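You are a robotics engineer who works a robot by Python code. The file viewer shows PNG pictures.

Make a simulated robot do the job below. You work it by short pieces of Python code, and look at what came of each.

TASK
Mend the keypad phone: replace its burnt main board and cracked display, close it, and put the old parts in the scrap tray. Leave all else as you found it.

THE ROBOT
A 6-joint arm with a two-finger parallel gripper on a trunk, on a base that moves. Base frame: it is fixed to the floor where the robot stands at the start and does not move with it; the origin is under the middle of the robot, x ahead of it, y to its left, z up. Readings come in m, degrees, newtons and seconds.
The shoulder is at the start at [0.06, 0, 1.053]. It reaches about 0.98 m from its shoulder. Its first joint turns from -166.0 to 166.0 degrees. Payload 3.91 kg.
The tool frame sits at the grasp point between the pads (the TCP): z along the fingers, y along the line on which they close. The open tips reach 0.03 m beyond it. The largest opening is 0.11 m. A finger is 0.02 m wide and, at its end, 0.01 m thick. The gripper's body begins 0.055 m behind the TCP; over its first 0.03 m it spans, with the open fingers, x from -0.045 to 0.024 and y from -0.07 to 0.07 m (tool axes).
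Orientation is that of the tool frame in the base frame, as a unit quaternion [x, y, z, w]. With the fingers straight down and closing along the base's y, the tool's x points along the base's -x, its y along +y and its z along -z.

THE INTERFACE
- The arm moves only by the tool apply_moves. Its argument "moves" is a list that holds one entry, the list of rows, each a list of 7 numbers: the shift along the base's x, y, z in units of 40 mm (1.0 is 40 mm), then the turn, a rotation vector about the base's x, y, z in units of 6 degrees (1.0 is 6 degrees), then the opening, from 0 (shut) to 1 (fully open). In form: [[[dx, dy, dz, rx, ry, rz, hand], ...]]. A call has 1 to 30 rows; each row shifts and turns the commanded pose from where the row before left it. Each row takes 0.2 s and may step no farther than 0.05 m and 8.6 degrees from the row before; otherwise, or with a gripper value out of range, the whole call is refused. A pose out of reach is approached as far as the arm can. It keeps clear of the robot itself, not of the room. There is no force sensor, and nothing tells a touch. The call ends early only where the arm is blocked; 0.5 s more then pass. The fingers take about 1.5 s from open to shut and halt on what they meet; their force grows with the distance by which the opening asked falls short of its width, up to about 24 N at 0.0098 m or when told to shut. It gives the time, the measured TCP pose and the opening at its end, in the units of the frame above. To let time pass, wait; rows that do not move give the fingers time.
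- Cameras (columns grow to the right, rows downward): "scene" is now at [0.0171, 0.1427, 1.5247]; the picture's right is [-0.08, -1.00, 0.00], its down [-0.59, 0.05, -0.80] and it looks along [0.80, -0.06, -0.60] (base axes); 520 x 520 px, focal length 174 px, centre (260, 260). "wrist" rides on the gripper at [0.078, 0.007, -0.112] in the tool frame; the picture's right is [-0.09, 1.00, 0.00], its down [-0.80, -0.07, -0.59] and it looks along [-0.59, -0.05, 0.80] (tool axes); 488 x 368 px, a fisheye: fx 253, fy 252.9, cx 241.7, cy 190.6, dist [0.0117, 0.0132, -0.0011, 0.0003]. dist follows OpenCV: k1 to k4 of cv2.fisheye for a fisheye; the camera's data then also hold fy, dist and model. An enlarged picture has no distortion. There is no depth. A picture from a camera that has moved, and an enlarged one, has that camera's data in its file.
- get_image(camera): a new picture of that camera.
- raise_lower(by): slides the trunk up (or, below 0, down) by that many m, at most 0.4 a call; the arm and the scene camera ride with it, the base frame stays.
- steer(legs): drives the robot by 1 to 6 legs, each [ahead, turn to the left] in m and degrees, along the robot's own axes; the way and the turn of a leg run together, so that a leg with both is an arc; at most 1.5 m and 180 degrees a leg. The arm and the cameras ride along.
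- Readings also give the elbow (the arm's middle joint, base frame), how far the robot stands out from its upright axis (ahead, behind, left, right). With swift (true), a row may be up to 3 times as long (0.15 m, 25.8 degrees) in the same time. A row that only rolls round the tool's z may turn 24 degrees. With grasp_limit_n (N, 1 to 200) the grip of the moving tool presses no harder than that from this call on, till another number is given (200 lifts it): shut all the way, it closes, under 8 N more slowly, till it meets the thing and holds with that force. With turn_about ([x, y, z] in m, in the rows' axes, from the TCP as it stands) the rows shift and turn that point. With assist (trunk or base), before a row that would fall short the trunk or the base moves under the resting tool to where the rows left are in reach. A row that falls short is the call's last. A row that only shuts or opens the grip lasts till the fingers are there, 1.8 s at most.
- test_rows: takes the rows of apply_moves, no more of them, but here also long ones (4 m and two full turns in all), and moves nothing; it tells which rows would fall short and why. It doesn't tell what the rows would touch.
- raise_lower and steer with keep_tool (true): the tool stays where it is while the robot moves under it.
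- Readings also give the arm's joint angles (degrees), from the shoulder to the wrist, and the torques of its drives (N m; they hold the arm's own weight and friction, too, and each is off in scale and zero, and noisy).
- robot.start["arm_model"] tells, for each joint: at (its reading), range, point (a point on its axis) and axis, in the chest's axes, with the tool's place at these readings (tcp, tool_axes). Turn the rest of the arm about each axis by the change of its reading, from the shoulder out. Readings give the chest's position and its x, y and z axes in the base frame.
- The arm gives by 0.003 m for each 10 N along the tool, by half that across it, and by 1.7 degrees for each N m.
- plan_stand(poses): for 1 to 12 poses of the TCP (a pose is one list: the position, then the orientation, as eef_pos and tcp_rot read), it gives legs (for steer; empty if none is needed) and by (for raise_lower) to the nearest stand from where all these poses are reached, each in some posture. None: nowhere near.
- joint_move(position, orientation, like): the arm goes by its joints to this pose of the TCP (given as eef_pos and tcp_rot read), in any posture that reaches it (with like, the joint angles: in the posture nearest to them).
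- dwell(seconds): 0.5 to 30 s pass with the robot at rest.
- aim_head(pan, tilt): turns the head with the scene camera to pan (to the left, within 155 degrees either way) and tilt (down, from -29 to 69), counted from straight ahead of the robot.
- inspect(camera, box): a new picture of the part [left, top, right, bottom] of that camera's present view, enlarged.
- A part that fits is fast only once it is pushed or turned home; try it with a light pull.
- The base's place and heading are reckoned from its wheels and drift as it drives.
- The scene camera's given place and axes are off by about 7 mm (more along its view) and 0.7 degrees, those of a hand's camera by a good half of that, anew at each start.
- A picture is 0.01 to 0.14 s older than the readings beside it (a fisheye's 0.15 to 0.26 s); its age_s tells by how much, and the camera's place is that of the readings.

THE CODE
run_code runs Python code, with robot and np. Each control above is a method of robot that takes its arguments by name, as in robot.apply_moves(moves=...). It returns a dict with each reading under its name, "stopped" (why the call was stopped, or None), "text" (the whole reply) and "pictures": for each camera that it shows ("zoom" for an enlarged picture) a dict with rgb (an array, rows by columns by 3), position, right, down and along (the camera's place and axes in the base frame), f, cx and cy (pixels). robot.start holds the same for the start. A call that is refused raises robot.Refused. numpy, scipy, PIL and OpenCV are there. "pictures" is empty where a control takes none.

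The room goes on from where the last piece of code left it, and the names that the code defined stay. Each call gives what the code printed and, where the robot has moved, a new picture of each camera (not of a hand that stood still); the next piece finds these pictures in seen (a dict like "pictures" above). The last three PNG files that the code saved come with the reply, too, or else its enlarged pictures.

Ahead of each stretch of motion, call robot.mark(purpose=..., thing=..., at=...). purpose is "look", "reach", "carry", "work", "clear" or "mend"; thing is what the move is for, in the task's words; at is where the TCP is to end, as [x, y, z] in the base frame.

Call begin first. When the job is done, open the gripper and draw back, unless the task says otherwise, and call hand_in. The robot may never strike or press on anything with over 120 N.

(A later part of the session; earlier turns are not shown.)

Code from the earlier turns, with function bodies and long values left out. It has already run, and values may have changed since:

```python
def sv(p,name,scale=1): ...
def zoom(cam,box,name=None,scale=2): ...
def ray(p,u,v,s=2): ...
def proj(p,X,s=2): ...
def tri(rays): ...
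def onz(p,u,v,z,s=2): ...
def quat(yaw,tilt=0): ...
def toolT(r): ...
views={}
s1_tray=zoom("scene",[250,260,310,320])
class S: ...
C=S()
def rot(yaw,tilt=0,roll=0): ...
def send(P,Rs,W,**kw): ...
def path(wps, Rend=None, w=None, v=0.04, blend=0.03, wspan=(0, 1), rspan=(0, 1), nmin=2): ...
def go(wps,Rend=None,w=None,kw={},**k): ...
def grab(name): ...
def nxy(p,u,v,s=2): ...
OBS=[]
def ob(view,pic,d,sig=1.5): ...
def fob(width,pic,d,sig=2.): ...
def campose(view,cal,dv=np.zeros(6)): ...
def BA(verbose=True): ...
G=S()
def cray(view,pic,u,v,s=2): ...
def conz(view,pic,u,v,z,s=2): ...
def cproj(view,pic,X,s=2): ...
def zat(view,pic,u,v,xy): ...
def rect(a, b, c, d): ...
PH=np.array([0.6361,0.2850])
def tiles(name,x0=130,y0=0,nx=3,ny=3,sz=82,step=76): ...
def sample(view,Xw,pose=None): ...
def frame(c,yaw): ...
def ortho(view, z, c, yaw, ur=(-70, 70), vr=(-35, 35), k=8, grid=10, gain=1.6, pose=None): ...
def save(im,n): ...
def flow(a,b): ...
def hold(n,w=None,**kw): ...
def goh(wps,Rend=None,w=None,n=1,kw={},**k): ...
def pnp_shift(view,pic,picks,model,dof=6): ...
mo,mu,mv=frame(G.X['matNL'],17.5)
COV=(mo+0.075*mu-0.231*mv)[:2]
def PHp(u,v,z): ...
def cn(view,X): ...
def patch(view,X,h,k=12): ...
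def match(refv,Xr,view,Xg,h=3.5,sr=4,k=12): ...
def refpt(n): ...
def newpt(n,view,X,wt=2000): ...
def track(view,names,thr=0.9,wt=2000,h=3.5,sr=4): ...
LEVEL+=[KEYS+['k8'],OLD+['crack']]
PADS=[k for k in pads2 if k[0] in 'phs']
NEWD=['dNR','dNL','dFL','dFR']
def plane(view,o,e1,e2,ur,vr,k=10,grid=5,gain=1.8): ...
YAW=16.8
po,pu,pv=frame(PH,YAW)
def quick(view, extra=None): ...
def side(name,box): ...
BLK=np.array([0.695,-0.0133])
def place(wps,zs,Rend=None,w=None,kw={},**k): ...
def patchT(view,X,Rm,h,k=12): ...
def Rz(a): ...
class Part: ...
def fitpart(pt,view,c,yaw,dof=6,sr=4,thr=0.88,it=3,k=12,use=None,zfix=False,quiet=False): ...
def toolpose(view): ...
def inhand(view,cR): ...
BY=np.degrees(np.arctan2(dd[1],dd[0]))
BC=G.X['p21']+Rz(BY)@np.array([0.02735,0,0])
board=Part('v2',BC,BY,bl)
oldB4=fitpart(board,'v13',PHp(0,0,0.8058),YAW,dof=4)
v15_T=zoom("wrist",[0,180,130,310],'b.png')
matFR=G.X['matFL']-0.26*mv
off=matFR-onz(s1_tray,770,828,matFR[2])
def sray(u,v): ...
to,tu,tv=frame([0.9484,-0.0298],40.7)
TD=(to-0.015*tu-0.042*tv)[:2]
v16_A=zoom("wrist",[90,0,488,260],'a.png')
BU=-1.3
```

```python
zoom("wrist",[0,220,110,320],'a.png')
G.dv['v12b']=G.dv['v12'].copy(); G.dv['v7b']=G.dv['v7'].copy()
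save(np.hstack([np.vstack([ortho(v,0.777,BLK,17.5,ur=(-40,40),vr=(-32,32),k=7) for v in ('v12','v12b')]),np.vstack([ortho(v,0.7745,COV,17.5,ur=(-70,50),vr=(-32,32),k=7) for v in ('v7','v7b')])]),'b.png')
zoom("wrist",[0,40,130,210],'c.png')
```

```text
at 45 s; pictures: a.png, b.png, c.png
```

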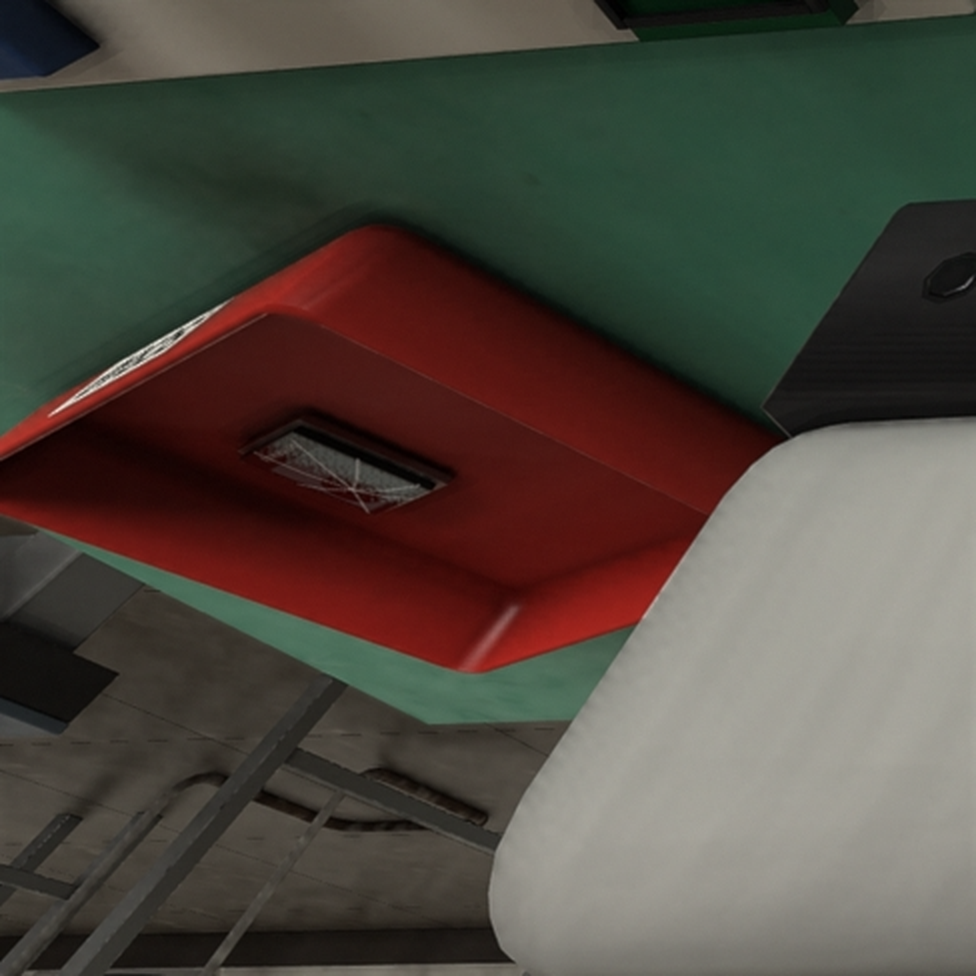

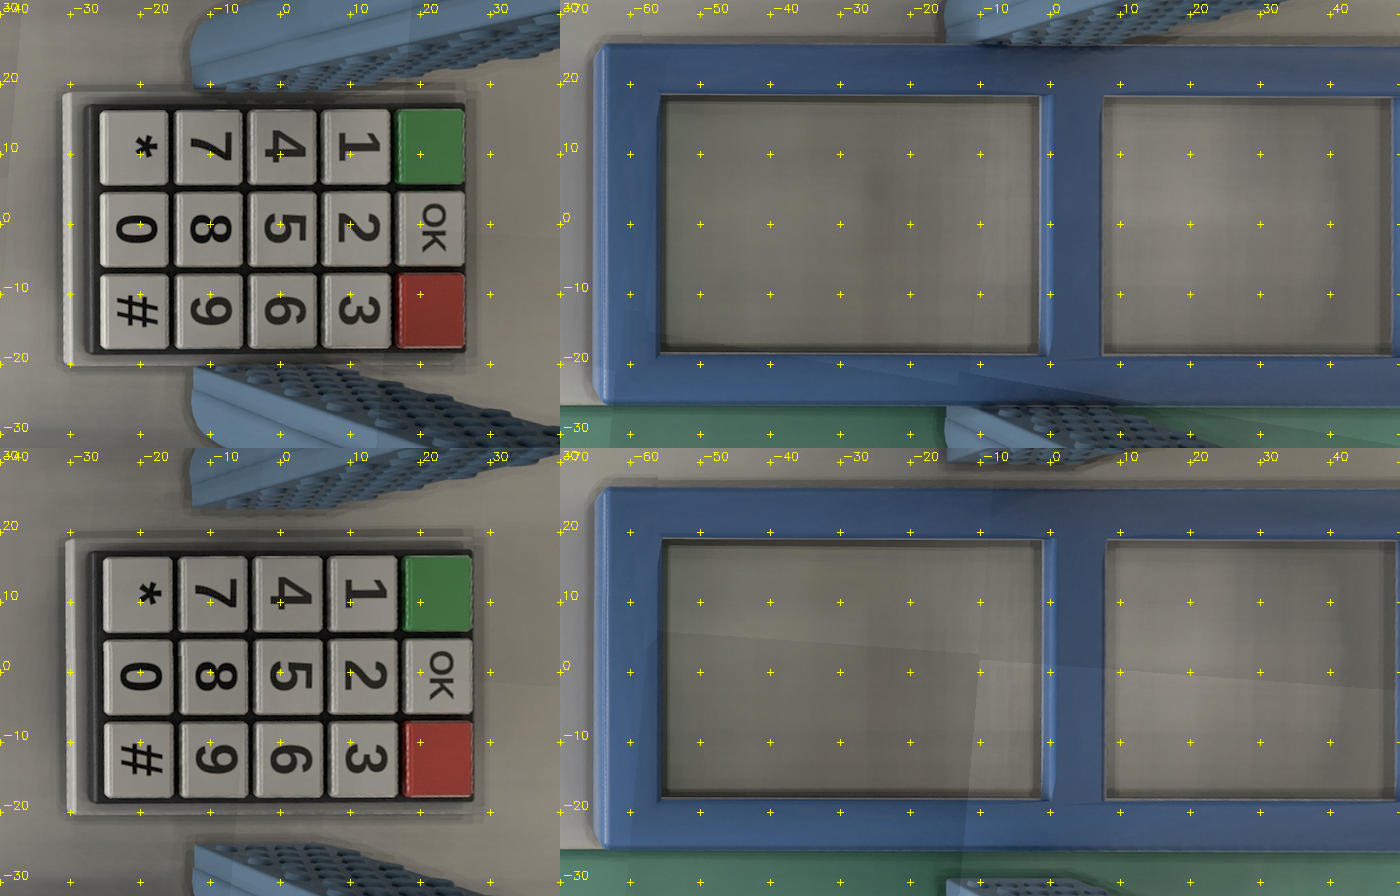

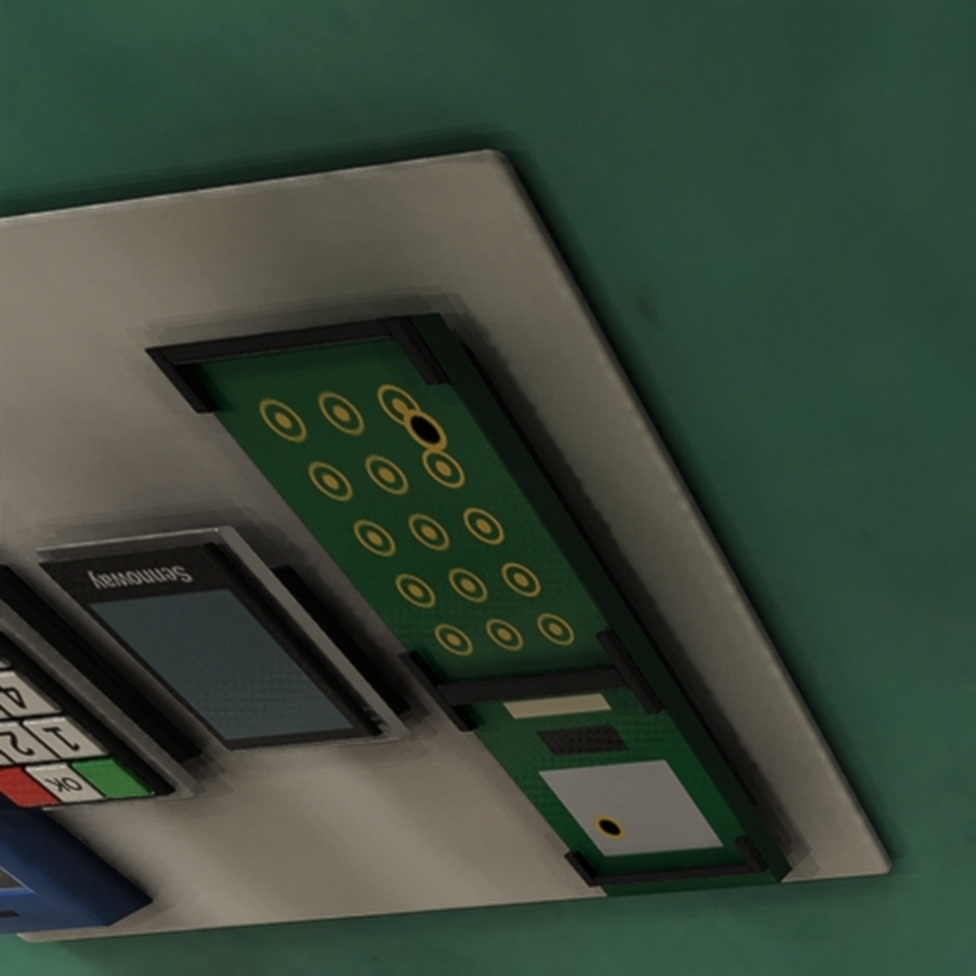

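```python
robot.mark(purpose="reach",thing="burnt main board",at=list(PHp(BU,-1.0,0.8315)))
q=PHp(BU,-1.0,0.8316)
send([q,q,q],[C.R]*3,[0.049,0,0],grasp_limit_n=200)
w=grab('v18'); tiles('v18',x0=168,y0=10,nx=2); side('v18',[0,60,115,200]); views['v18']['sig']=0.001
track('v18',PADS,h=3); quick('v18')
oldB_in=inhand('v18',fitpart(board,'v18',oldB4[0],oldB4[1],dof=6))
if 0.043<C.r['width']<0.047:
    robot.mark(purpose="work",thing="burnt main board",at=list(PHp(BU,-1,0.872)))
    goh([PHp(BU,-1.0,0.872)],v=0.008,n=2)
    w=grab('v19'); tiles('v19',x0=130,y0=0,nx=3); side('v19',[0,50,130,200]); views['v19']['sig']=0.002
    track('v19',PADS,h=3); quick('v19')
    oldB_in2=inhand('v19',fitpart(board,'v19',oldB4[0]+[0,0,0.040],oldB4[1],dof=6))
    v19_A=zoom("wrist",[130,10,350,230],'a.png')
    zoom("scene",[195,315,255,375],'b.png')
```

```text
t 46.3 stopped None cmd [0.6351 0.2837 0.8316] err mm [-0.6  0.3  0. ] rot err [-0.23 -0.03  0.11] w 0.0453 tq [0.68, -18.65, 0.0, -5.91, -0.26, -0.17, 0.11] chest [0.1892, 0.0008, 1.053]
cam in cmd tool [ 0.0768  0.0064 -0.1122] [-0.0852  0.9964  0.0037] [-0.593  -0.0537  0.8034]
v18 tracked 20 of 20
v18 dv mm [ 0.75  1.28 -0.45] deg [-0.1   0.03  0.15] rms 0.11 n 20 | tcp phone uv [-0.21  0.01] tip z 0.80115
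v18 part c [0.635  0.2847 0.806 ] phone uv [-1.17  0.04] yaw,pitch,roll [17.03  0.07 -0.27] n 14 rms 0.29
  in hand (ahead,left,up) mm [ -0.93   0.07 -25.17] ypr [ 0.08  0.02 -0.18]
t 48.2 stopped None cmd [0.6351 0.2837 0.872 ] err mm [-0.4  0.1  0. ] rot err [-0.23 -0.03  0.11] w 0.0453 tq [1.28, -17.07, -0.22, -6.68, -0.23, -0.31, -0.01] chest [0.1892, 0.0008, 1.053]
cam in cmd tool [ 0.0781  0.0063 -0.111 ] [-0.0855  0.9963  0.0018] [-0.5934 -0.0523  0.8031]
v19 tracked 20 of 20
v19 dv mm [ 0.54 -0.13 -0.2 ] deg [-0.09  0.07  0.15] rms 0.12 n 20 | tcp phone uv [-0.82 -1.28] tip z 0.8418
v19 part c [0.6347 0.2833 0.8467] phone uv [-1.85 -1.26] yaw,pitch,roll [17.01  0.2  -0.05] n 15 rms 0.19
  in hand (ahead,left,up) mm [ -0.99   0.05 -25.07] ypr [0.06 0.11 0.03]
at 48 s; pictures: scene, wrist, a.png, b.png
```

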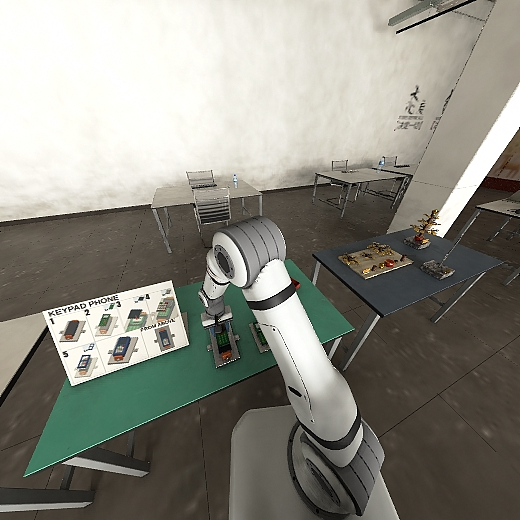

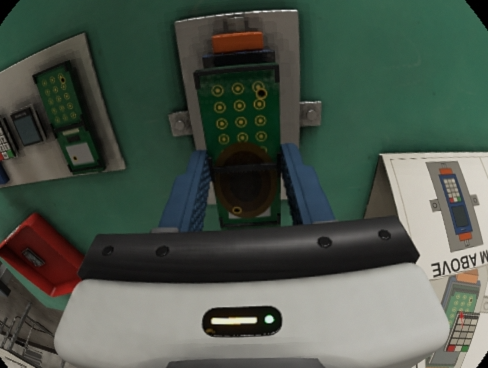

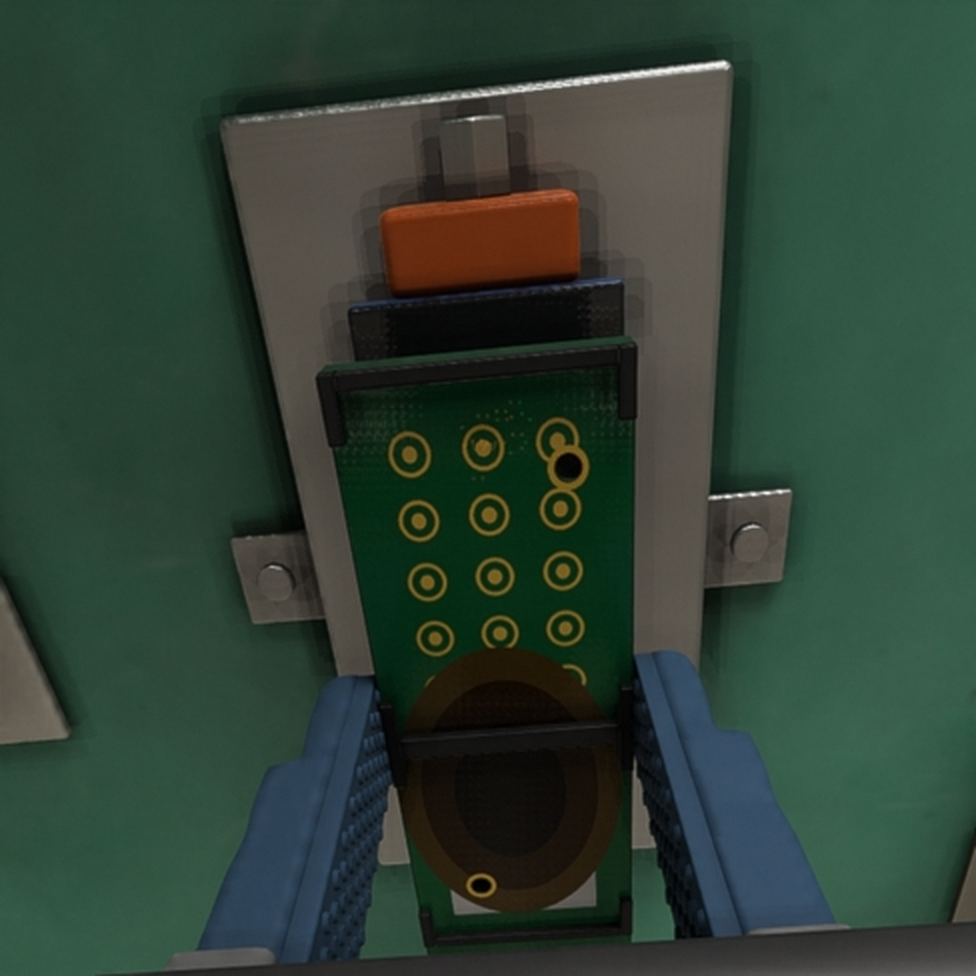

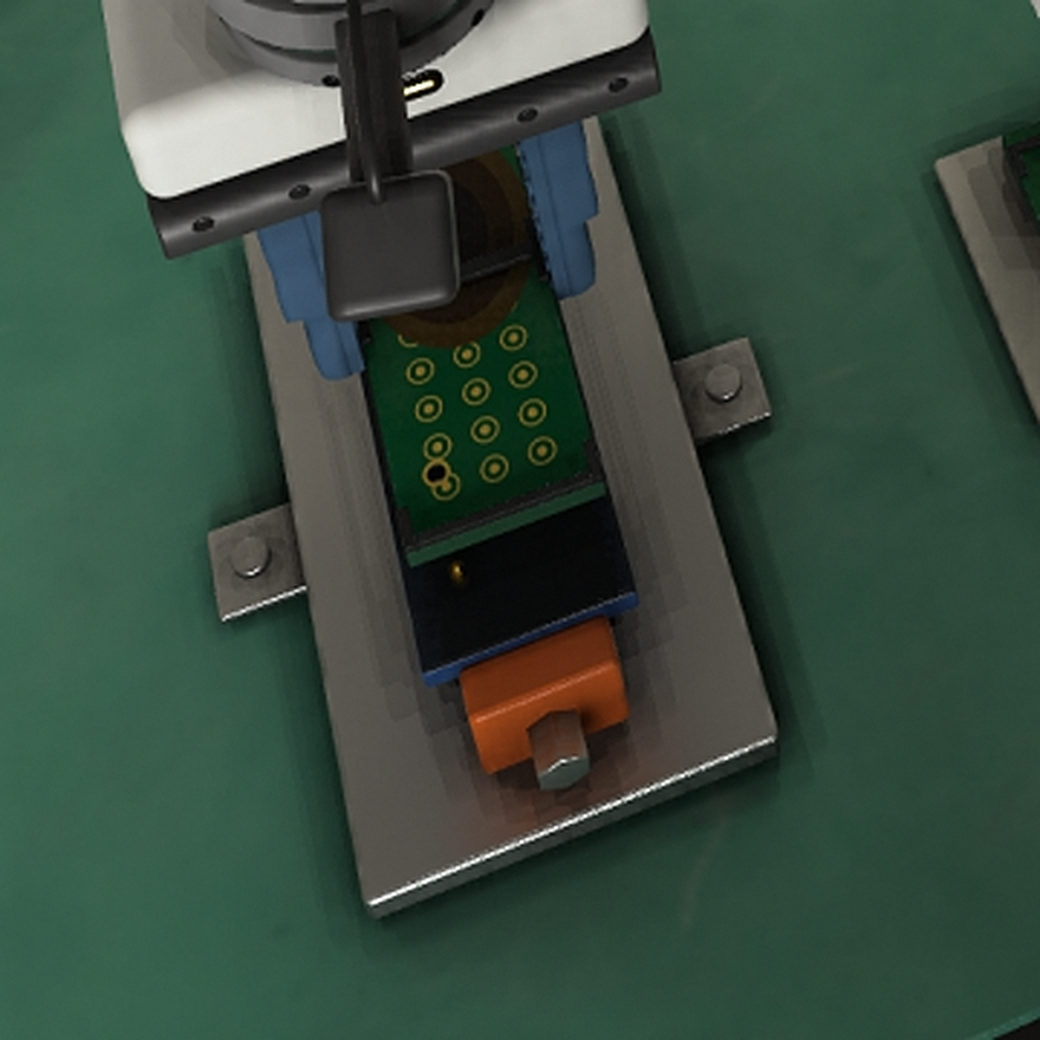

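```python
for q in [(118,545),(300,517),(600,495),(700,490),(600,690),(140,640)]:
    X=conz('v16',v16_A,*q,0.79); print(np.round([(X-to)@tu*1000,(X-to)@tv*1000],1),end=' ')
TB=(to+0.001*tu+0.040*tv)[:2]
robot.mark(purpose="carry",thing="burnt main board",at=[*TB,0.794])
place([[*TB,0.872],[*TB,0.806]],(0.80,0.796,0.794,0.794),rot(40.7),blend=0.035,rspan=(0,0.75))
w=grab('v20'); tiles('v20',x0=168,y0=10,nx=2)
s20=zoom("scene",[250,260,310,320],'b.png')
```

```text
[-77.2 -93.2] [-80.2 -31.6] [-78.2  61.6] [-76.9  91.7] [-0.2 98.8] [-42.1 -97.8] t 52.3 stopped None cmd [0.9231 0.0012 0.794 ] err mm [2.2 0.  1.7] rot err [-0.11 -0.04 -0.2 ] w 0.0453 tq [0.73, -24.09, -0.42, -7.43, -0.28, -0.32, 0.1] chest [0.1891, 0.0004, 1.0529]
cam in cmd tool [ 0.0756  0.0047 -0.112 ] [-0.0884  0.9961  0.0007] [-0.5924 -0.053   0.8039]
at 52 s; pictures: scene, wrist, b.png
```

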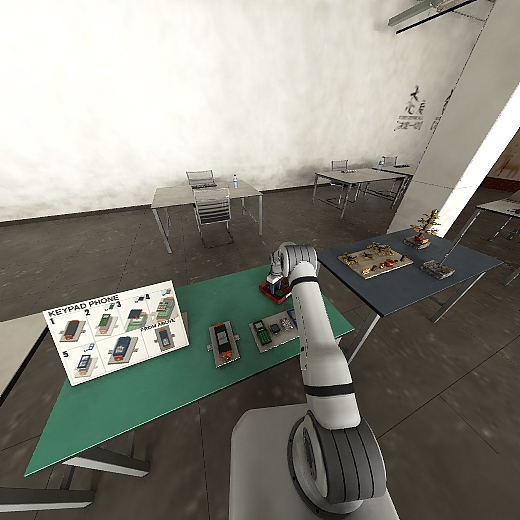

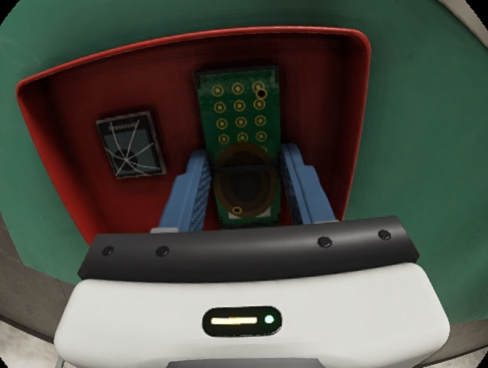

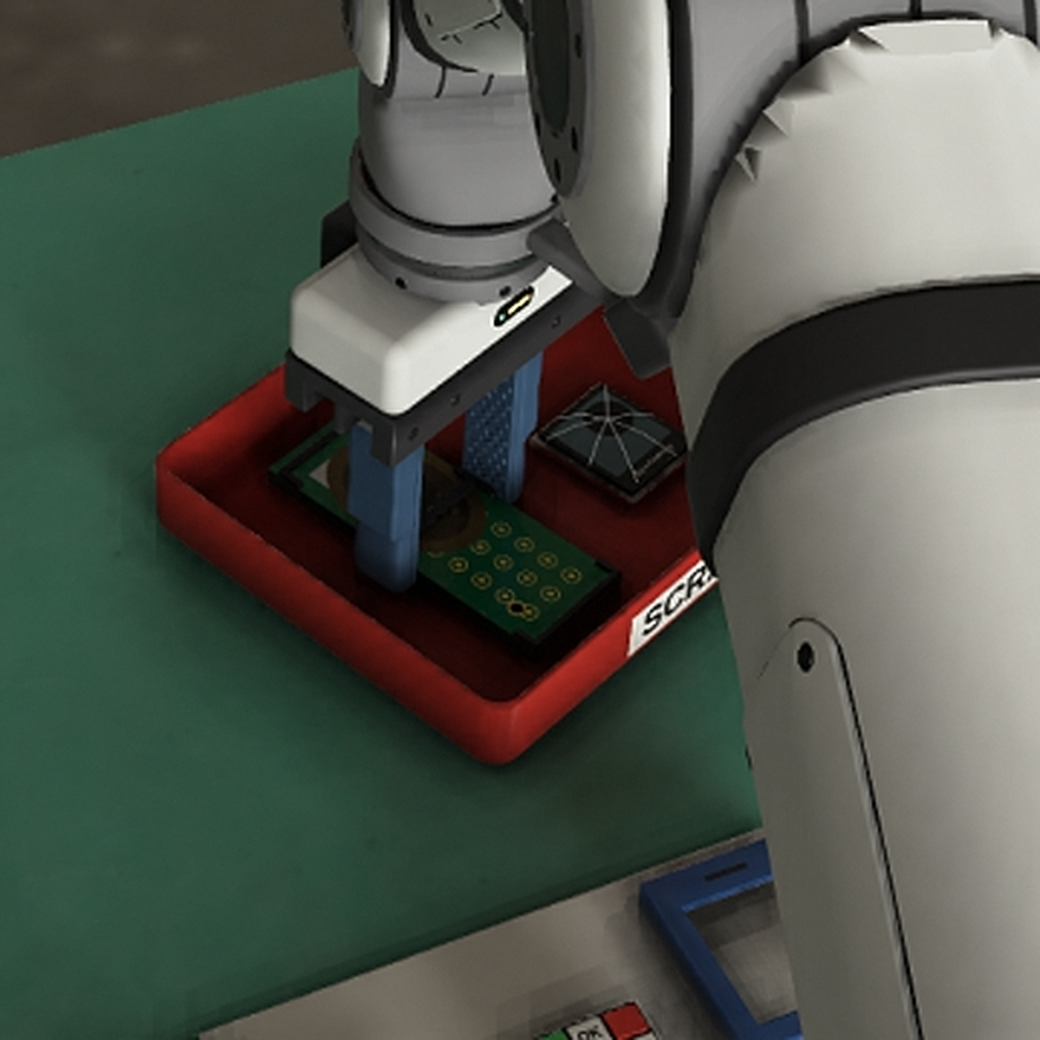

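```python
robot.mark(purpose="clear",thing="burnt main board",at=[*TB,0.85])
q=np.array([*TB,0.7962])
send([q,q],[C.R]*2,[0.054,0.054])
robot.mark(purpose="reach",thing="new main board",at=[*BC[:2],0.8032])
place([[*TB,0.875],[*BC[:2],0.865],[*BC[:2],0.817]],(0.811,0.807,0.8045,0.8033,0.8033,0.8033),rot(BY),0.054,blend=0.035,rspan=(0.2,0.85))
w=grab('v21'); tiles('v21',x0=168,y0=10,nx=2); side('v21',[330,20,470,230]); side('v21',[70,90,190,210]); views['v21']['sig']=0.001
track('v21',PADS+NEWD,h=3); quick('v21')
inhand('v21',fitpart(board,'v21',BC,BY,dof=6))
v21_A=zoom("wrist",[130,10,350,230],'a.png')
s21=zoom("scene",[250,260,310,320],'b.png')
v21_P=zoom("wrist",[330,0,488,230],'c.png')
```

```text
t 53.2 stopped None cmd [0.9231 0.0012 0.7962] err mm [ 0.3  0.8 -2.3] rot err [-0.11 -0.04 -0.2 ] w 0.0545 tq [0.66, -26.3, 0.13, -7.96, -0.21, -0.25, 0.14] chest [0.1895, 0.0003, 1.0528]
t 57.1 stopped None cmd [0.6619 0.1075 0.8033] err mm [ 0.7  2.  -0.8] rot err [ 0.15 -0.21  0.04] w 0.0545 tq [0.96, -17.21, 0.06, -5.07, -0.31, -0.31, 0.05] chest [0.1895, 0.0004, 1.0528]
cam in cmd tool [ 0.0774  0.0063 -0.1107] [-0.0905  0.9959 -0.0005] [-0.5943 -0.0535  0.8025]
v21 tracked 23 of 24
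v21 dv mm [ 1.15  1.34 -0.9 ] deg [ 0.3  -0.05  0.02] rms 0.35 n 23 | tcp phone uv [ -25.16 -176.46] tip z 0.7724
v21 part c [0.6618 0.1075 0.7776] phone uv [ -26.68 -177.4 ] yaw,pitch,roll [17.81  0.05 -0.04] n 24 rms 0.35
  in hand (ahead,left,up) mm [ -1.6   -1.03 -24.75] ypr [-0.    0.18 -0.31]
at 57 s; pictures: scene, wrist, a.png, b.png, c.png
```

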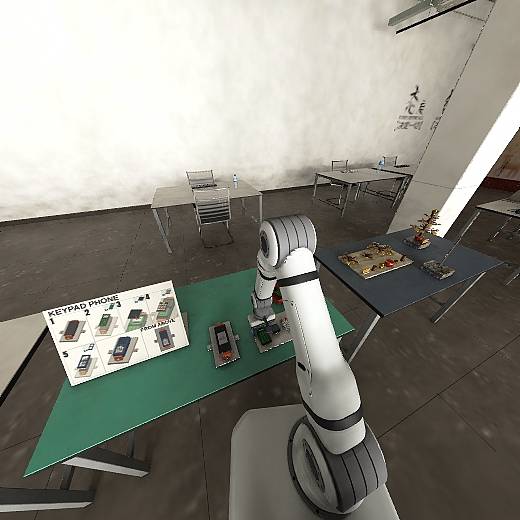

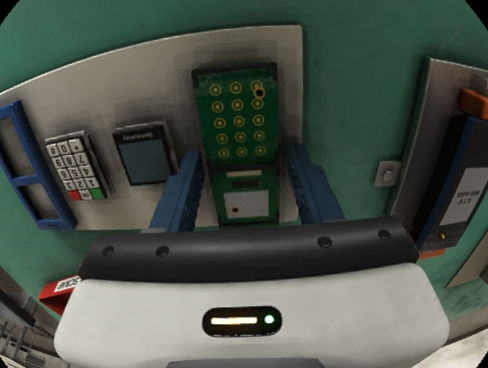

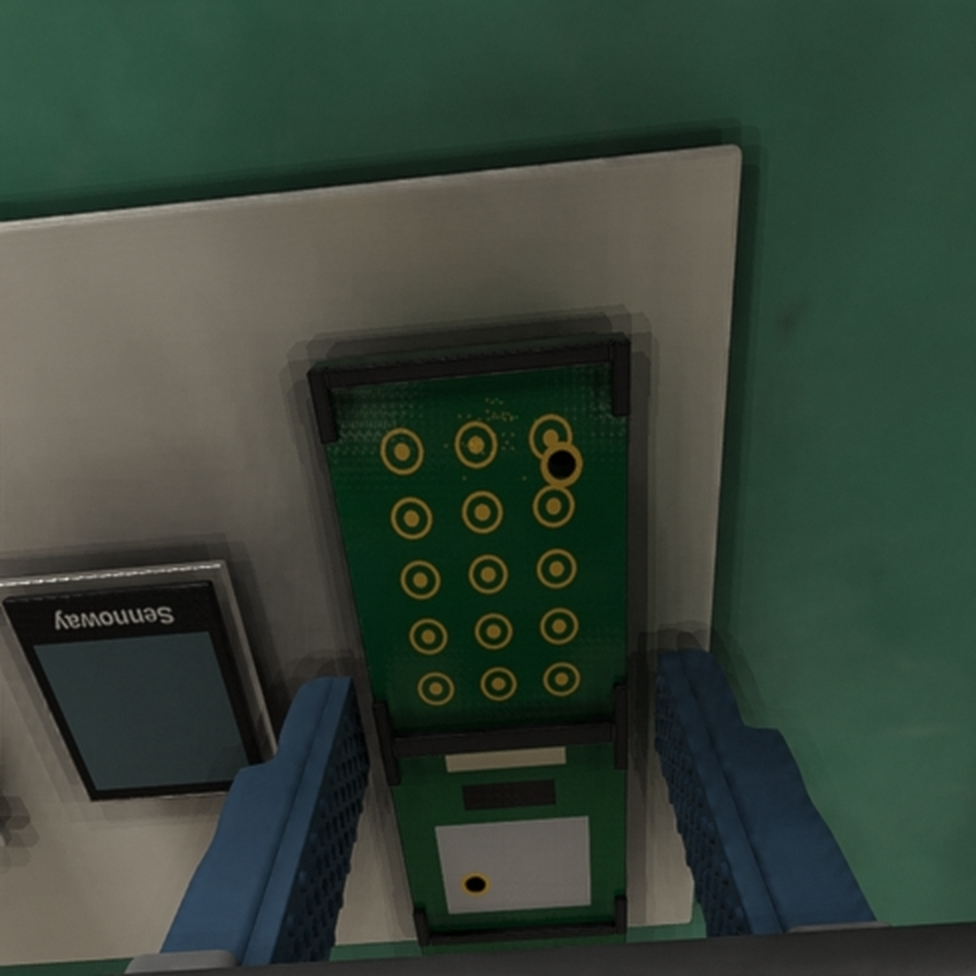

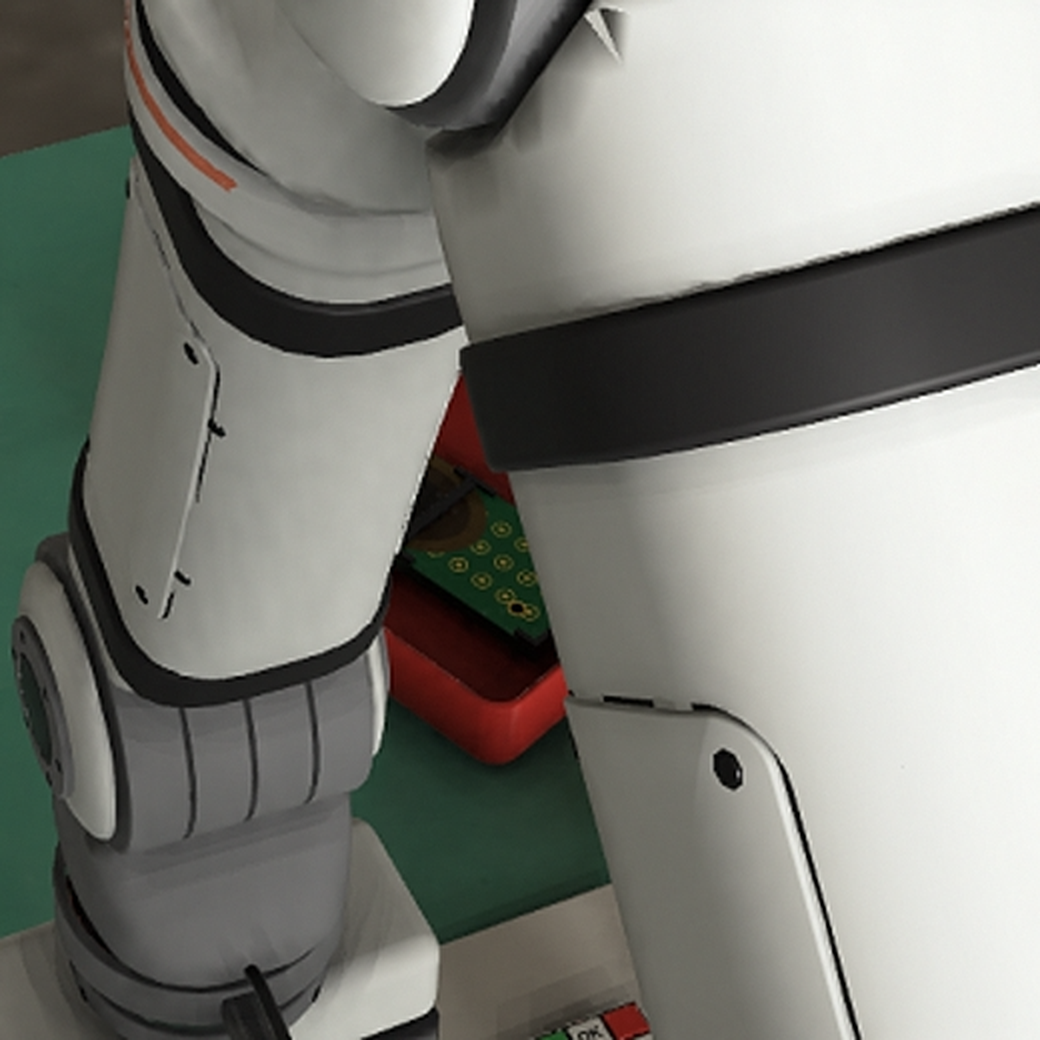

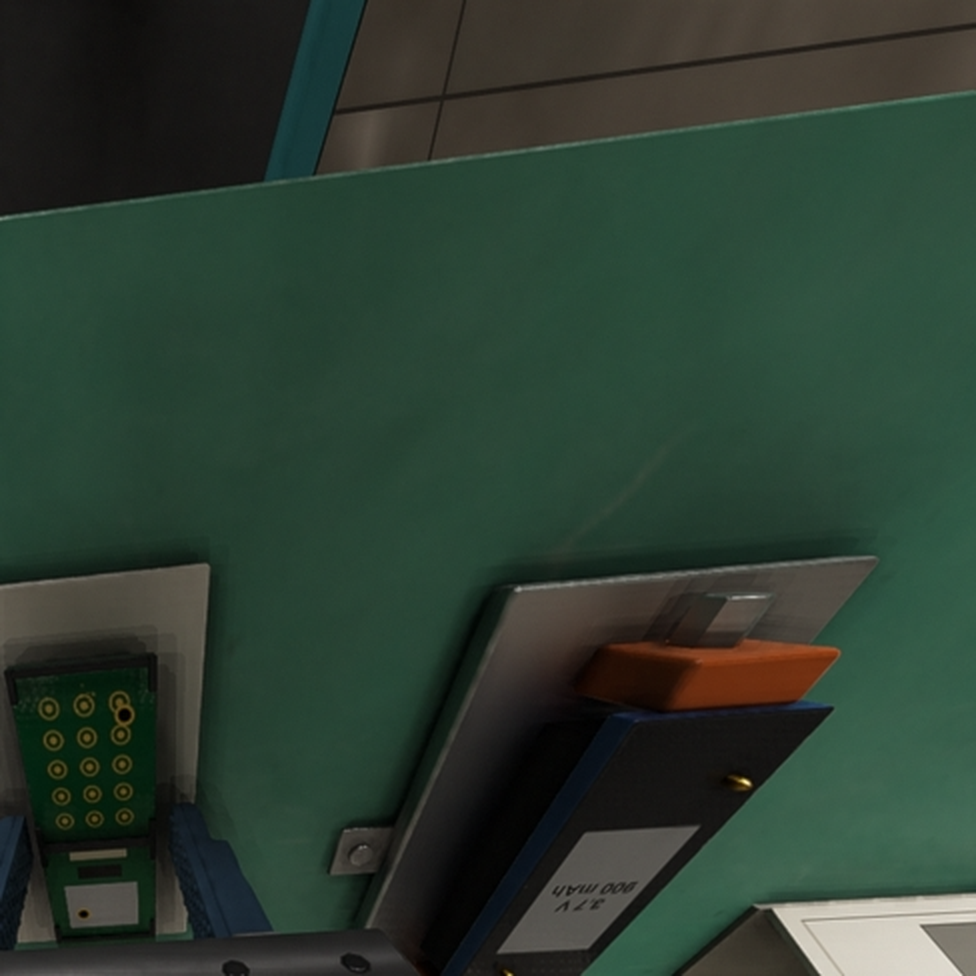

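```python
print({k:G.X[k] for k in ('plNR','plNL','plFR')})
save(np.vstack([ortho('v17',0.765,PH,YAW,ur=(-110,30),vr=(-75,75),k=5),ortho('v19',0.765,PH,YAW,ur=(-110,30),vr=(-75,75),k=5)]),'a.png')
save(np.hstack([np.vstack([ortho(v,z,PH,YAW,ur=(-100,-40),vr=(-30,30),k=8,grid=5) for v in ('v9','v17','v19')]) for z in (0.7995,0.792)]),'b.png')
```

```text
{'plNR': array([0.5597, 0.2105, 0.7685]), 'plNL': array([0.5307, 0.3043, 0.7685]), 'plFR': array([0.7396, 0.2651, 0.7686])}
at 57 s; pictures: a.png, b.png
```

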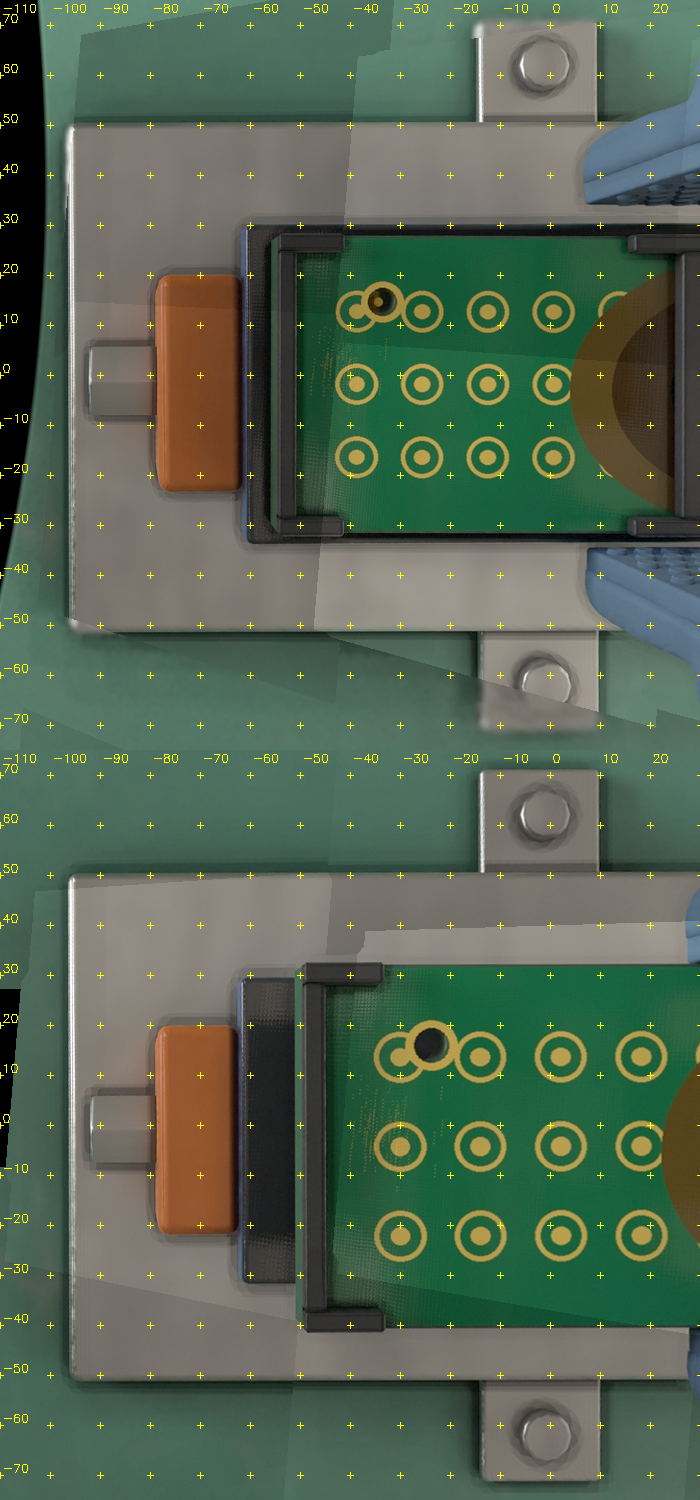

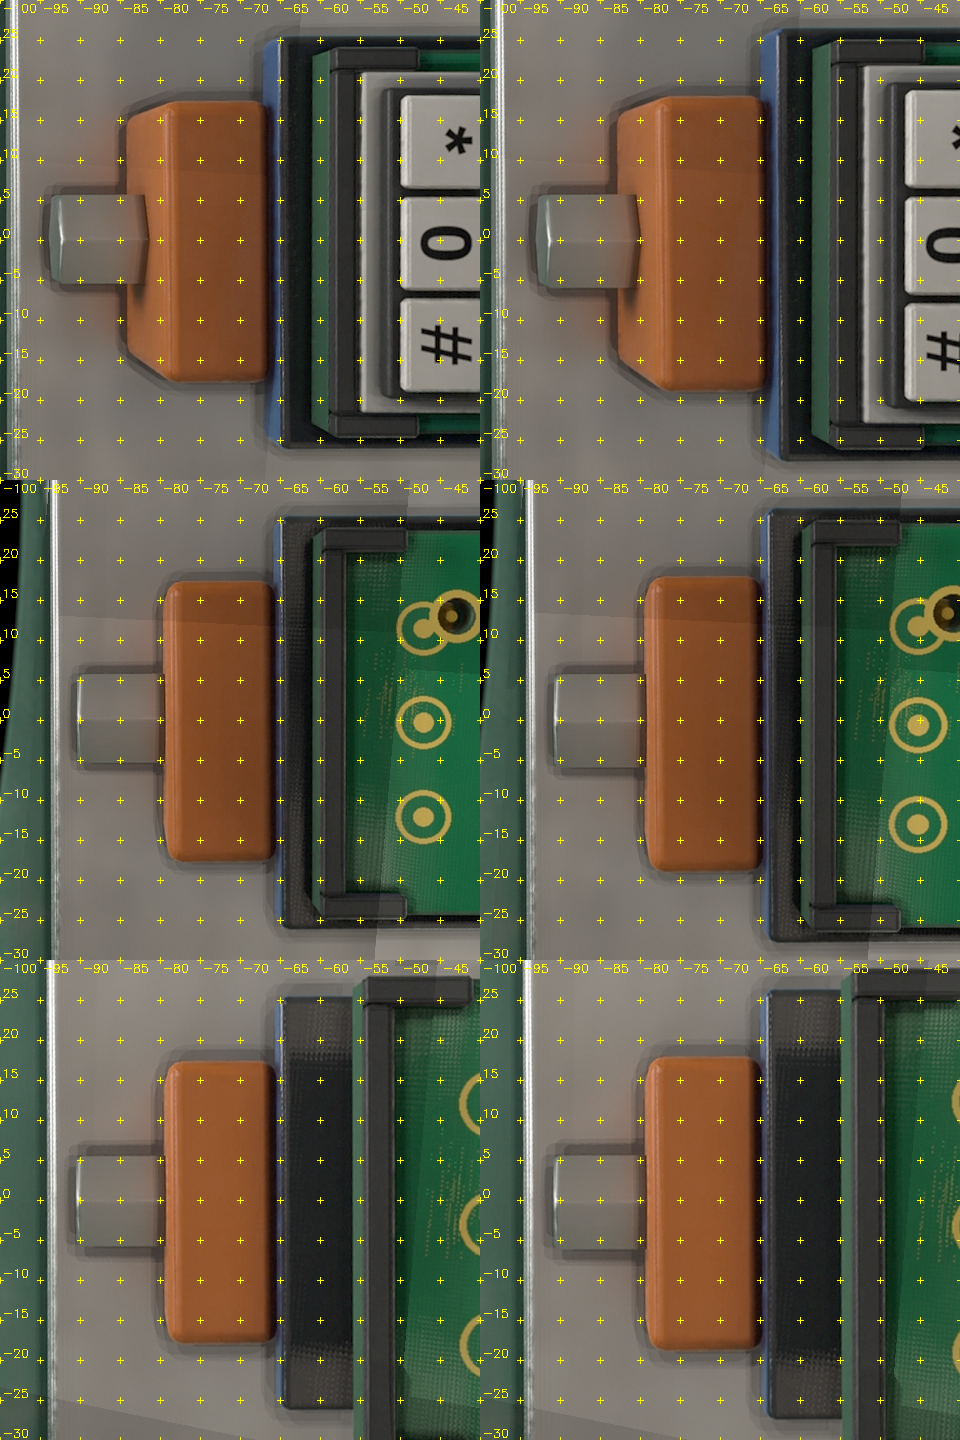

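```python
FIX=[]
def fixpt(n,u,v,zpick,z):
    X=PHp(u,v,zpick); c,_=campose('v19',G.cal,G.dv['v19']); X=c+(X-c)*(z-c[2])/(zpick-c[2]); newpt(n,'v19',X); FIX.append(n)
for n,a in dict(tLN=(-13.5,71,.765,.764),tLF=(9.5,71,.765,.764),bL=(-1.5,62,.765,.767),tRN=(-13.5,-71,.765,.764),tRF=(9.7,-71,.765,.764),bR=(-1,-62,.765,.767),
                cL=(-95.5,50,.765,.7685),cR=(-95.5,-50.5,.765,.7685),jL=(-79,17,.7995,.795),jR=(-79,-17.5,.7995,.795),sL=(-65,25.3,.7995,.7995),sR=(-65,-26,.7995,.7995),xL=(-90,5.5,.7995,.782),xR=(-90,-5.7,.7995,.782)).items(): fixpt(n,*a)
for v in ('v6','v8','v9','v11','v13','v15','v17','v18'): track(v,FIX,thr=0.93,h=3,wt=1200)
for v in ('v3','v4'): track(v,FIX[:10],thr=0.93,h=3,wt=1200)
for v in ('v2','v21'): track(v,['tRN','tRF','cR','cL'],thr=0.85,h=3,wt=600)
LEVEL+=[['tLN','tLF','tRN','tRF'],['bL','bR'],['cL','cR'],['jL','jR'],['sL','sR']]
import time; t=time.time(); BA(False); print(time.time()-t)
for n in FIX: X=G.X[n]; print(n,np.round([(X-po)@pu*1000,(X-po)@pv*1000,X[2]*1000],2),sum(o[1]==n for o in OBS))
for v in ('v13','v15','v17','v18'): oldB4=fitpart(board,v,oldB4[0],oldB4[1],dof=4)
```

```text
v6 tracked 14 of 14
v8 tracked 8 of 14
v9 tracked 5 of 14
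v11 tracked 8 of 14
v13 tracked 4 of 14
v15 tracked 6 of 14
v17 tracked 7 of 14
v18 tracked 6 of 14
v3 tracked 5 of 10
v4 tracked 7 of 10
v2 tracked 3 of 4
v21 tracked 2 of 4
cal mm [ 3.6668 -1.9735 -1.986 ] deg [ 0.0381 -0.0911  0.0501] finger [9.7036 0.8731] sd [0.3972 0.2779 0.6169] [0.0792 0.0795 0.0583]
v0 [ 3.37  1.16 -0.21] [ 0.08 -0.01 -0.04]
v1 [ 0.31 -0.06  0.27] [-0.02  0.06  0.07]
v10 [-0.05 -0.08 -0.08] [ 0.09 -0.11 -0.07]
v11 [ 0.42 -0.34 -1.81] [ 0.12 -0.14 -0.06]
v12 [-0.07 -0.85  0.61] [ 0.02 -0.05  0.23]
v13 [ 0.58 -0.66 -0.29] [-0.03  0.28 -0.06]
v15 [ 0.19 -0.75 -1.  ] [-0.11  0.29 -0.09]
v17 [-0.07  0.91 -0.7 ] [-0.16  0.    0.12]
v18 [ 0.58  1.01 -0.39] [-0.12 -0.02  0.14]
v19 [ 0.32 -0.26 -0.29] [-0.16  0.02  0.14]
v2 [-0.39  1.34 -0.37] [ 0.29  0.01 -0.11]
v21 [ 0.96  1.14 -0.71] [ 0.27 -0.07 -0.02]
v3 [-0.34 -0.6   2.57] [-0.1  -0.   -0.07]
v4 [-1.08 -0.12 -0.31] [-0.1   0.04 -0.3 ]
v6 [-0.41 -0.14 -0.6 ] [ 0.1  -0.03  0.08]
v7 [-0.1  -0.29  0.69] [-0.14  0.07 -0.06]
v8 [-1.05 -0.7   1.7 ] [ 0.11 -0.1  -0.08]
v9 [-0.37 -0.3   0.42] [ 0.13 -0.13 -0.06]
rms 1.3342312633281963 1.110244147442301 bad [('v13', 'jR', array([-36.,  -1.])), ('v15', 'jL', array([ 4.7, 27.6]))]
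11.811384439468384
tLN [-12.92  71.57 762.19] 9
tLF [ 10.31  71.58 762.25] 10
bL [ -0.81  62.48 762.35] 3
tRN [-12.94 -72.14 762.21] 7
tRF [ 10.58 -72.13 762.28] 10
bR [ -0.26 -63.01 762.35] 2
cL [-95.55  49.21 767.65] 9
cR [-95.62 -50.08 767.43] 6
jL [-79.23  16.92 797.36] 6
jR [-79.13 -17.81 797.  ] 5
sL [-65.21  25.13 799.17] 8
sR [-65.21 -26.18 799.23] 8
xL [-91.02   5.48 779.43] 4
xR [-91.05  -6.92 778.94] 2
v13 part c [0.6348 0.2843 0.8061] phone uv [-1.47 -0.31] yaw,pitch,roll [16.79  0.    0.  ] n 12 rms 0.18
v15 part c [0.6349 0.2843 0.806 ] phone uv [-1.32 -0.33] yaw,pitch,roll [16.73  0.    0.  ] n 12 rms 0.16
v17 part c [0.635  0.2843 0.8058] phone uv [-1.24 -0.37] yaw,pitch,roll [16.74  0.    0.  ] n 14 rms 0.36
v18 part c [0.6348 0.2844 0.806 ] phone uv [-1.37 -0.18] yaw,pitch,roll [17.03  0.    0.  ] n 14 rms 0.37
at 57 s; pictures: none, as the robot has not moved
```

```python
OBS[:]=[o for o in OBS if (o[0],o[1]) not in (('v13','jR'),('v15','jL'))]
BA(False)
for v in ('v13','v15','v17'): oldB4=fitpart(board,v,oldB4[0],oldB4[1],dof=4)
SEAT=fitpart(board,'v15',oldB4[0],oldB4[1],dof=4)
robot.mark(purpose="reach",thing="new main board",at=list(C.p))
q=C.p-0.0009*mv+np.array([0,0,0.0006])
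send([q,q,q],[C.R]*3,[0.050,0,0],grasp_limit_n=200)
w=grab('v22'); tiles('v22',x0=168,y0=10,nx=2)
G.dv['v22']=np.zeros(6)
ih=inhand('v22',fitpart(board,'v22',BC,BY,dof=6))
```

```text
cal mm [ 3.659  -2.0081 -1.991 ] deg [ 0.0278 -0.0879  0.0457] finger [9.7033 0.8727] sd [0.3971 0.2775 0.6169] [0.079  0.0794 0.0583]
v0 [ 3.41  1.13 -0.25] [ 0.07 -0.01 -0.04]
v1 [ 0.33 -0.07  0.22] [-0.02  0.06  0.07]
v10 [-0.06 -0.08 -0.06] [ 0.08 -0.11 -0.07]
v11 [ 0.41 -0.35 -1.78] [ 0.12 -0.14 -0.06]
v12 [-0.07 -0.84  0.58] [ 0.02 -0.05  0.23]
v13 [ 0.61 -0.62 -0.34] [-0.06  0.28 -0.08]
v15 [ 0.09 -0.88 -0.86] [-0.06  0.28 -0.07]
v17 [-0.08  0.91 -0.68] [-0.16  0.    0.12]
v18 [ 0.57  1.   -0.36] [-0.11 -0.02  0.14]
v19 [ 0.33 -0.3  -0.24] [-0.15  0.03  0.14]
v2 [-0.38  1.32 -0.38] [ 0.29  0.01 -0.11]
v21 [ 0.95  1.13 -0.72] [ 0.27 -0.07 -0.02]
v3 [-0.34 -0.6   2.59] [-0.11  0.   -0.07]
v4 [-1.08 -0.12 -0.29] [-0.11  0.04 -0.3 ]
v6 [-0.41 -0.14 -0.58] [ 0.1  -0.03  0.08]
v7 [-0.1  -0.28  0.66] [-0.14  0.07 -0.06]
v8 [-1.06 -0.7   1.73] [ 0.1  -0.1  -0.08]
v9 [-0.38 -0.29  0.45] [ 0.13 -0.13 -0.06]
rms 0.3465026593387421 1.1111607564552133 bad []
v13 part c [0.6348 0.2843 0.8061] phone uv [-1.44 -0.29] yaw,pitch,roll [16.78  0.    0.  ] n 12 rms 0.18
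v15 part c [0.6349 0.2842 0.8061] phone uv [-1.43 -0.4 ] yaw,pitch,roll [16.76  0.    0.  ] n 12 rms 0.16
v17 part c [0.635  0.2843 0.8058] phone uv [-1.25 -0.37] yaw,pitch,roll [16.74  0.    0.  ] n 14 rms 0.36
v15 part c [0.6349 0.2842 0.8061] phone uv [-1.43 -0.4 ] yaw,pitch,roll [16.76  0.    0.  ] n 12 rms 0.16
t 58.2 stopped None cmd [0.6621 0.1066 0.8039] err mm [ 1.1  0.1 -0.6] rot err [ 0.15 -0.21  0.04] w 0.0454 tq [0.85, -17.34, -0.55, -4.46, -0.35, -0.25, 0.1] chest [0.1893, 0.0003, 1.0528]
cam in cmd tool [ 0.0779  0.006  -0.1109] [-0.0889  0.996  -0.0012] [-0.5948 -0.0521  0.8022]
v22 part c [0.6605 0.1062 0.7786] phone uv [ -28.28 -178.26] yaw,pitch,roll [17.79  0.2  -0.34] n 24 rms 0.34
  in hand (ahead,left,up) mm [ -1.64   0.08 -25.28] ypr [-0.01  0.2  -0.34]
at 58 s; pictures: scene, wrist, 286_zoom.png, 287_zoom.png, 288_zoom.png
```

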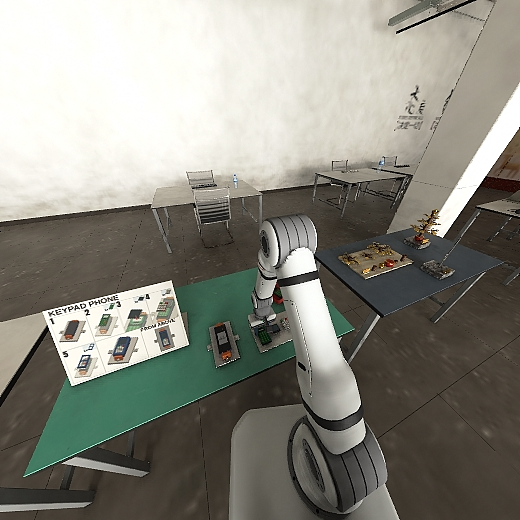

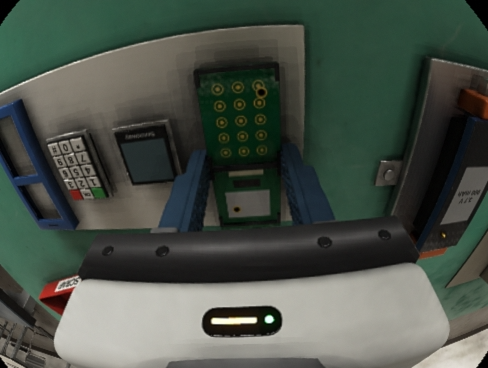

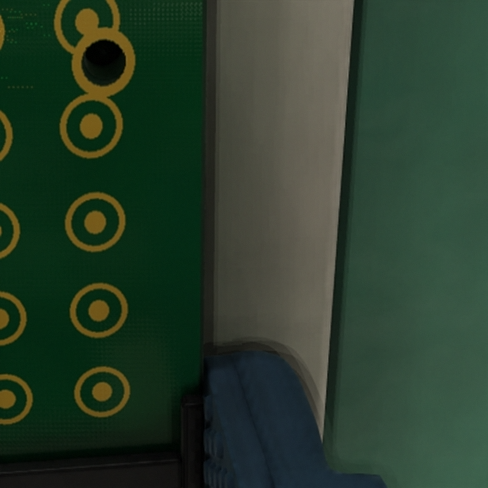

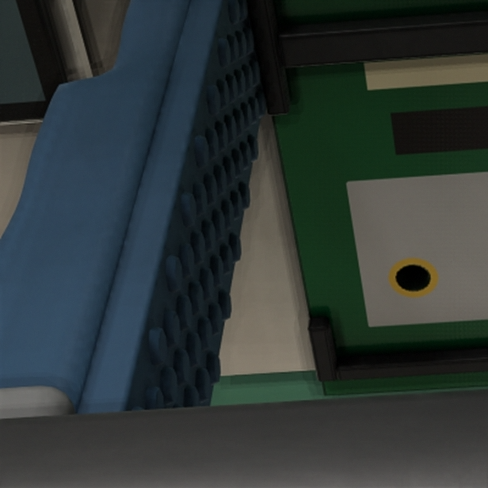

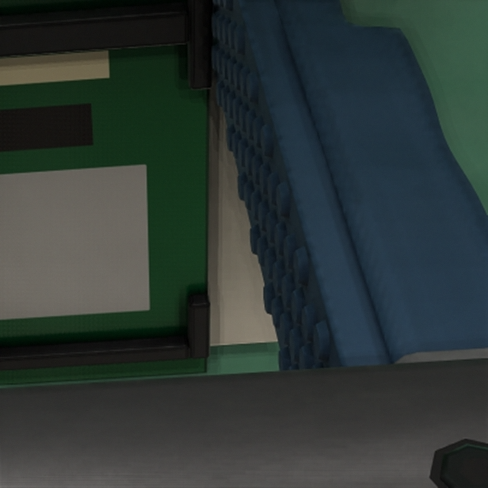

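```python
SEATc=PHp(-1.38,-0.36,0.806); SEATy=16.76
robot.mark(purpose="carry",thing="new main board",at=list(PHp(0.25,-0.45,0.8314)))
place([[*C.p[:2],0.868],PHp(0.25,-0.45,0.872),PHp(0.25,-0.45,0.848)],(0.8435,0.8412,0.8412,0.8412,0.8412),rot(SEATy),blend=0.025,v=0.03,rspan=(0.2,0.8))
def look(name,part=None,guess=None,yaw=None,extra=(),y0=0,**k):
    grab(name); tiles(name,x0=130,y0=y0,nx=3); side(name,[0,50,130,200]); views[name]['sig']=0.001
    track(name,FIX,thr=0.92,h=3,wt=1200)
    if extra: track(name,list(extra),h=3)
    quick(name)
    if part is not None:
        cR=fitpart(part,name,guess,yaw,**k); inhand(name,cR); return cR
cR=look('v23',board,SEATc+[0,0,0.0098],SEATy,extra=NEWD)
v23_A=zoom("wrist",[150,20,340,210],'a.png')
```

```text
t 61.7 stopped None cmd [0.6365 0.2846 0.8412] err mm [ 2.   2.4 -1. ] rot err [-0.05  0.34 -0.08] w 0.0454 tq [0.82, -17.91, -0.74, -5.82, -0.27, -0.29, 0.12] chest [0.1894, 0.0004, 1.0528]
cam in cmd tool [ 0.0759  0.0086 -0.1105] [-0.0893  0.9961  0.0019] [-0.5884 -0.0543  0.8068]
v23 tracked 11 of 14
v23 tracked 3 of 4
v23 dv mm [ 2.14  2.43 -0.89] deg [-0.17  0.36  0.  ] rms 0.38 n 14 | tcp phone uv [3.   1.26] tip z 0.81031
v23 part c [0.6368 0.2866 0.8152] phone uv [1.14 1.29] yaw,pitch,roll [16.75  0.7  -0.21] n 24 rms 0.32
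  in hand (ahead,left,up) mm [ -1.68   0.06 -25.17] ypr [-0.01  0.31 -0.16]
at 62 s; pictures: scene, wrist, a.png
```

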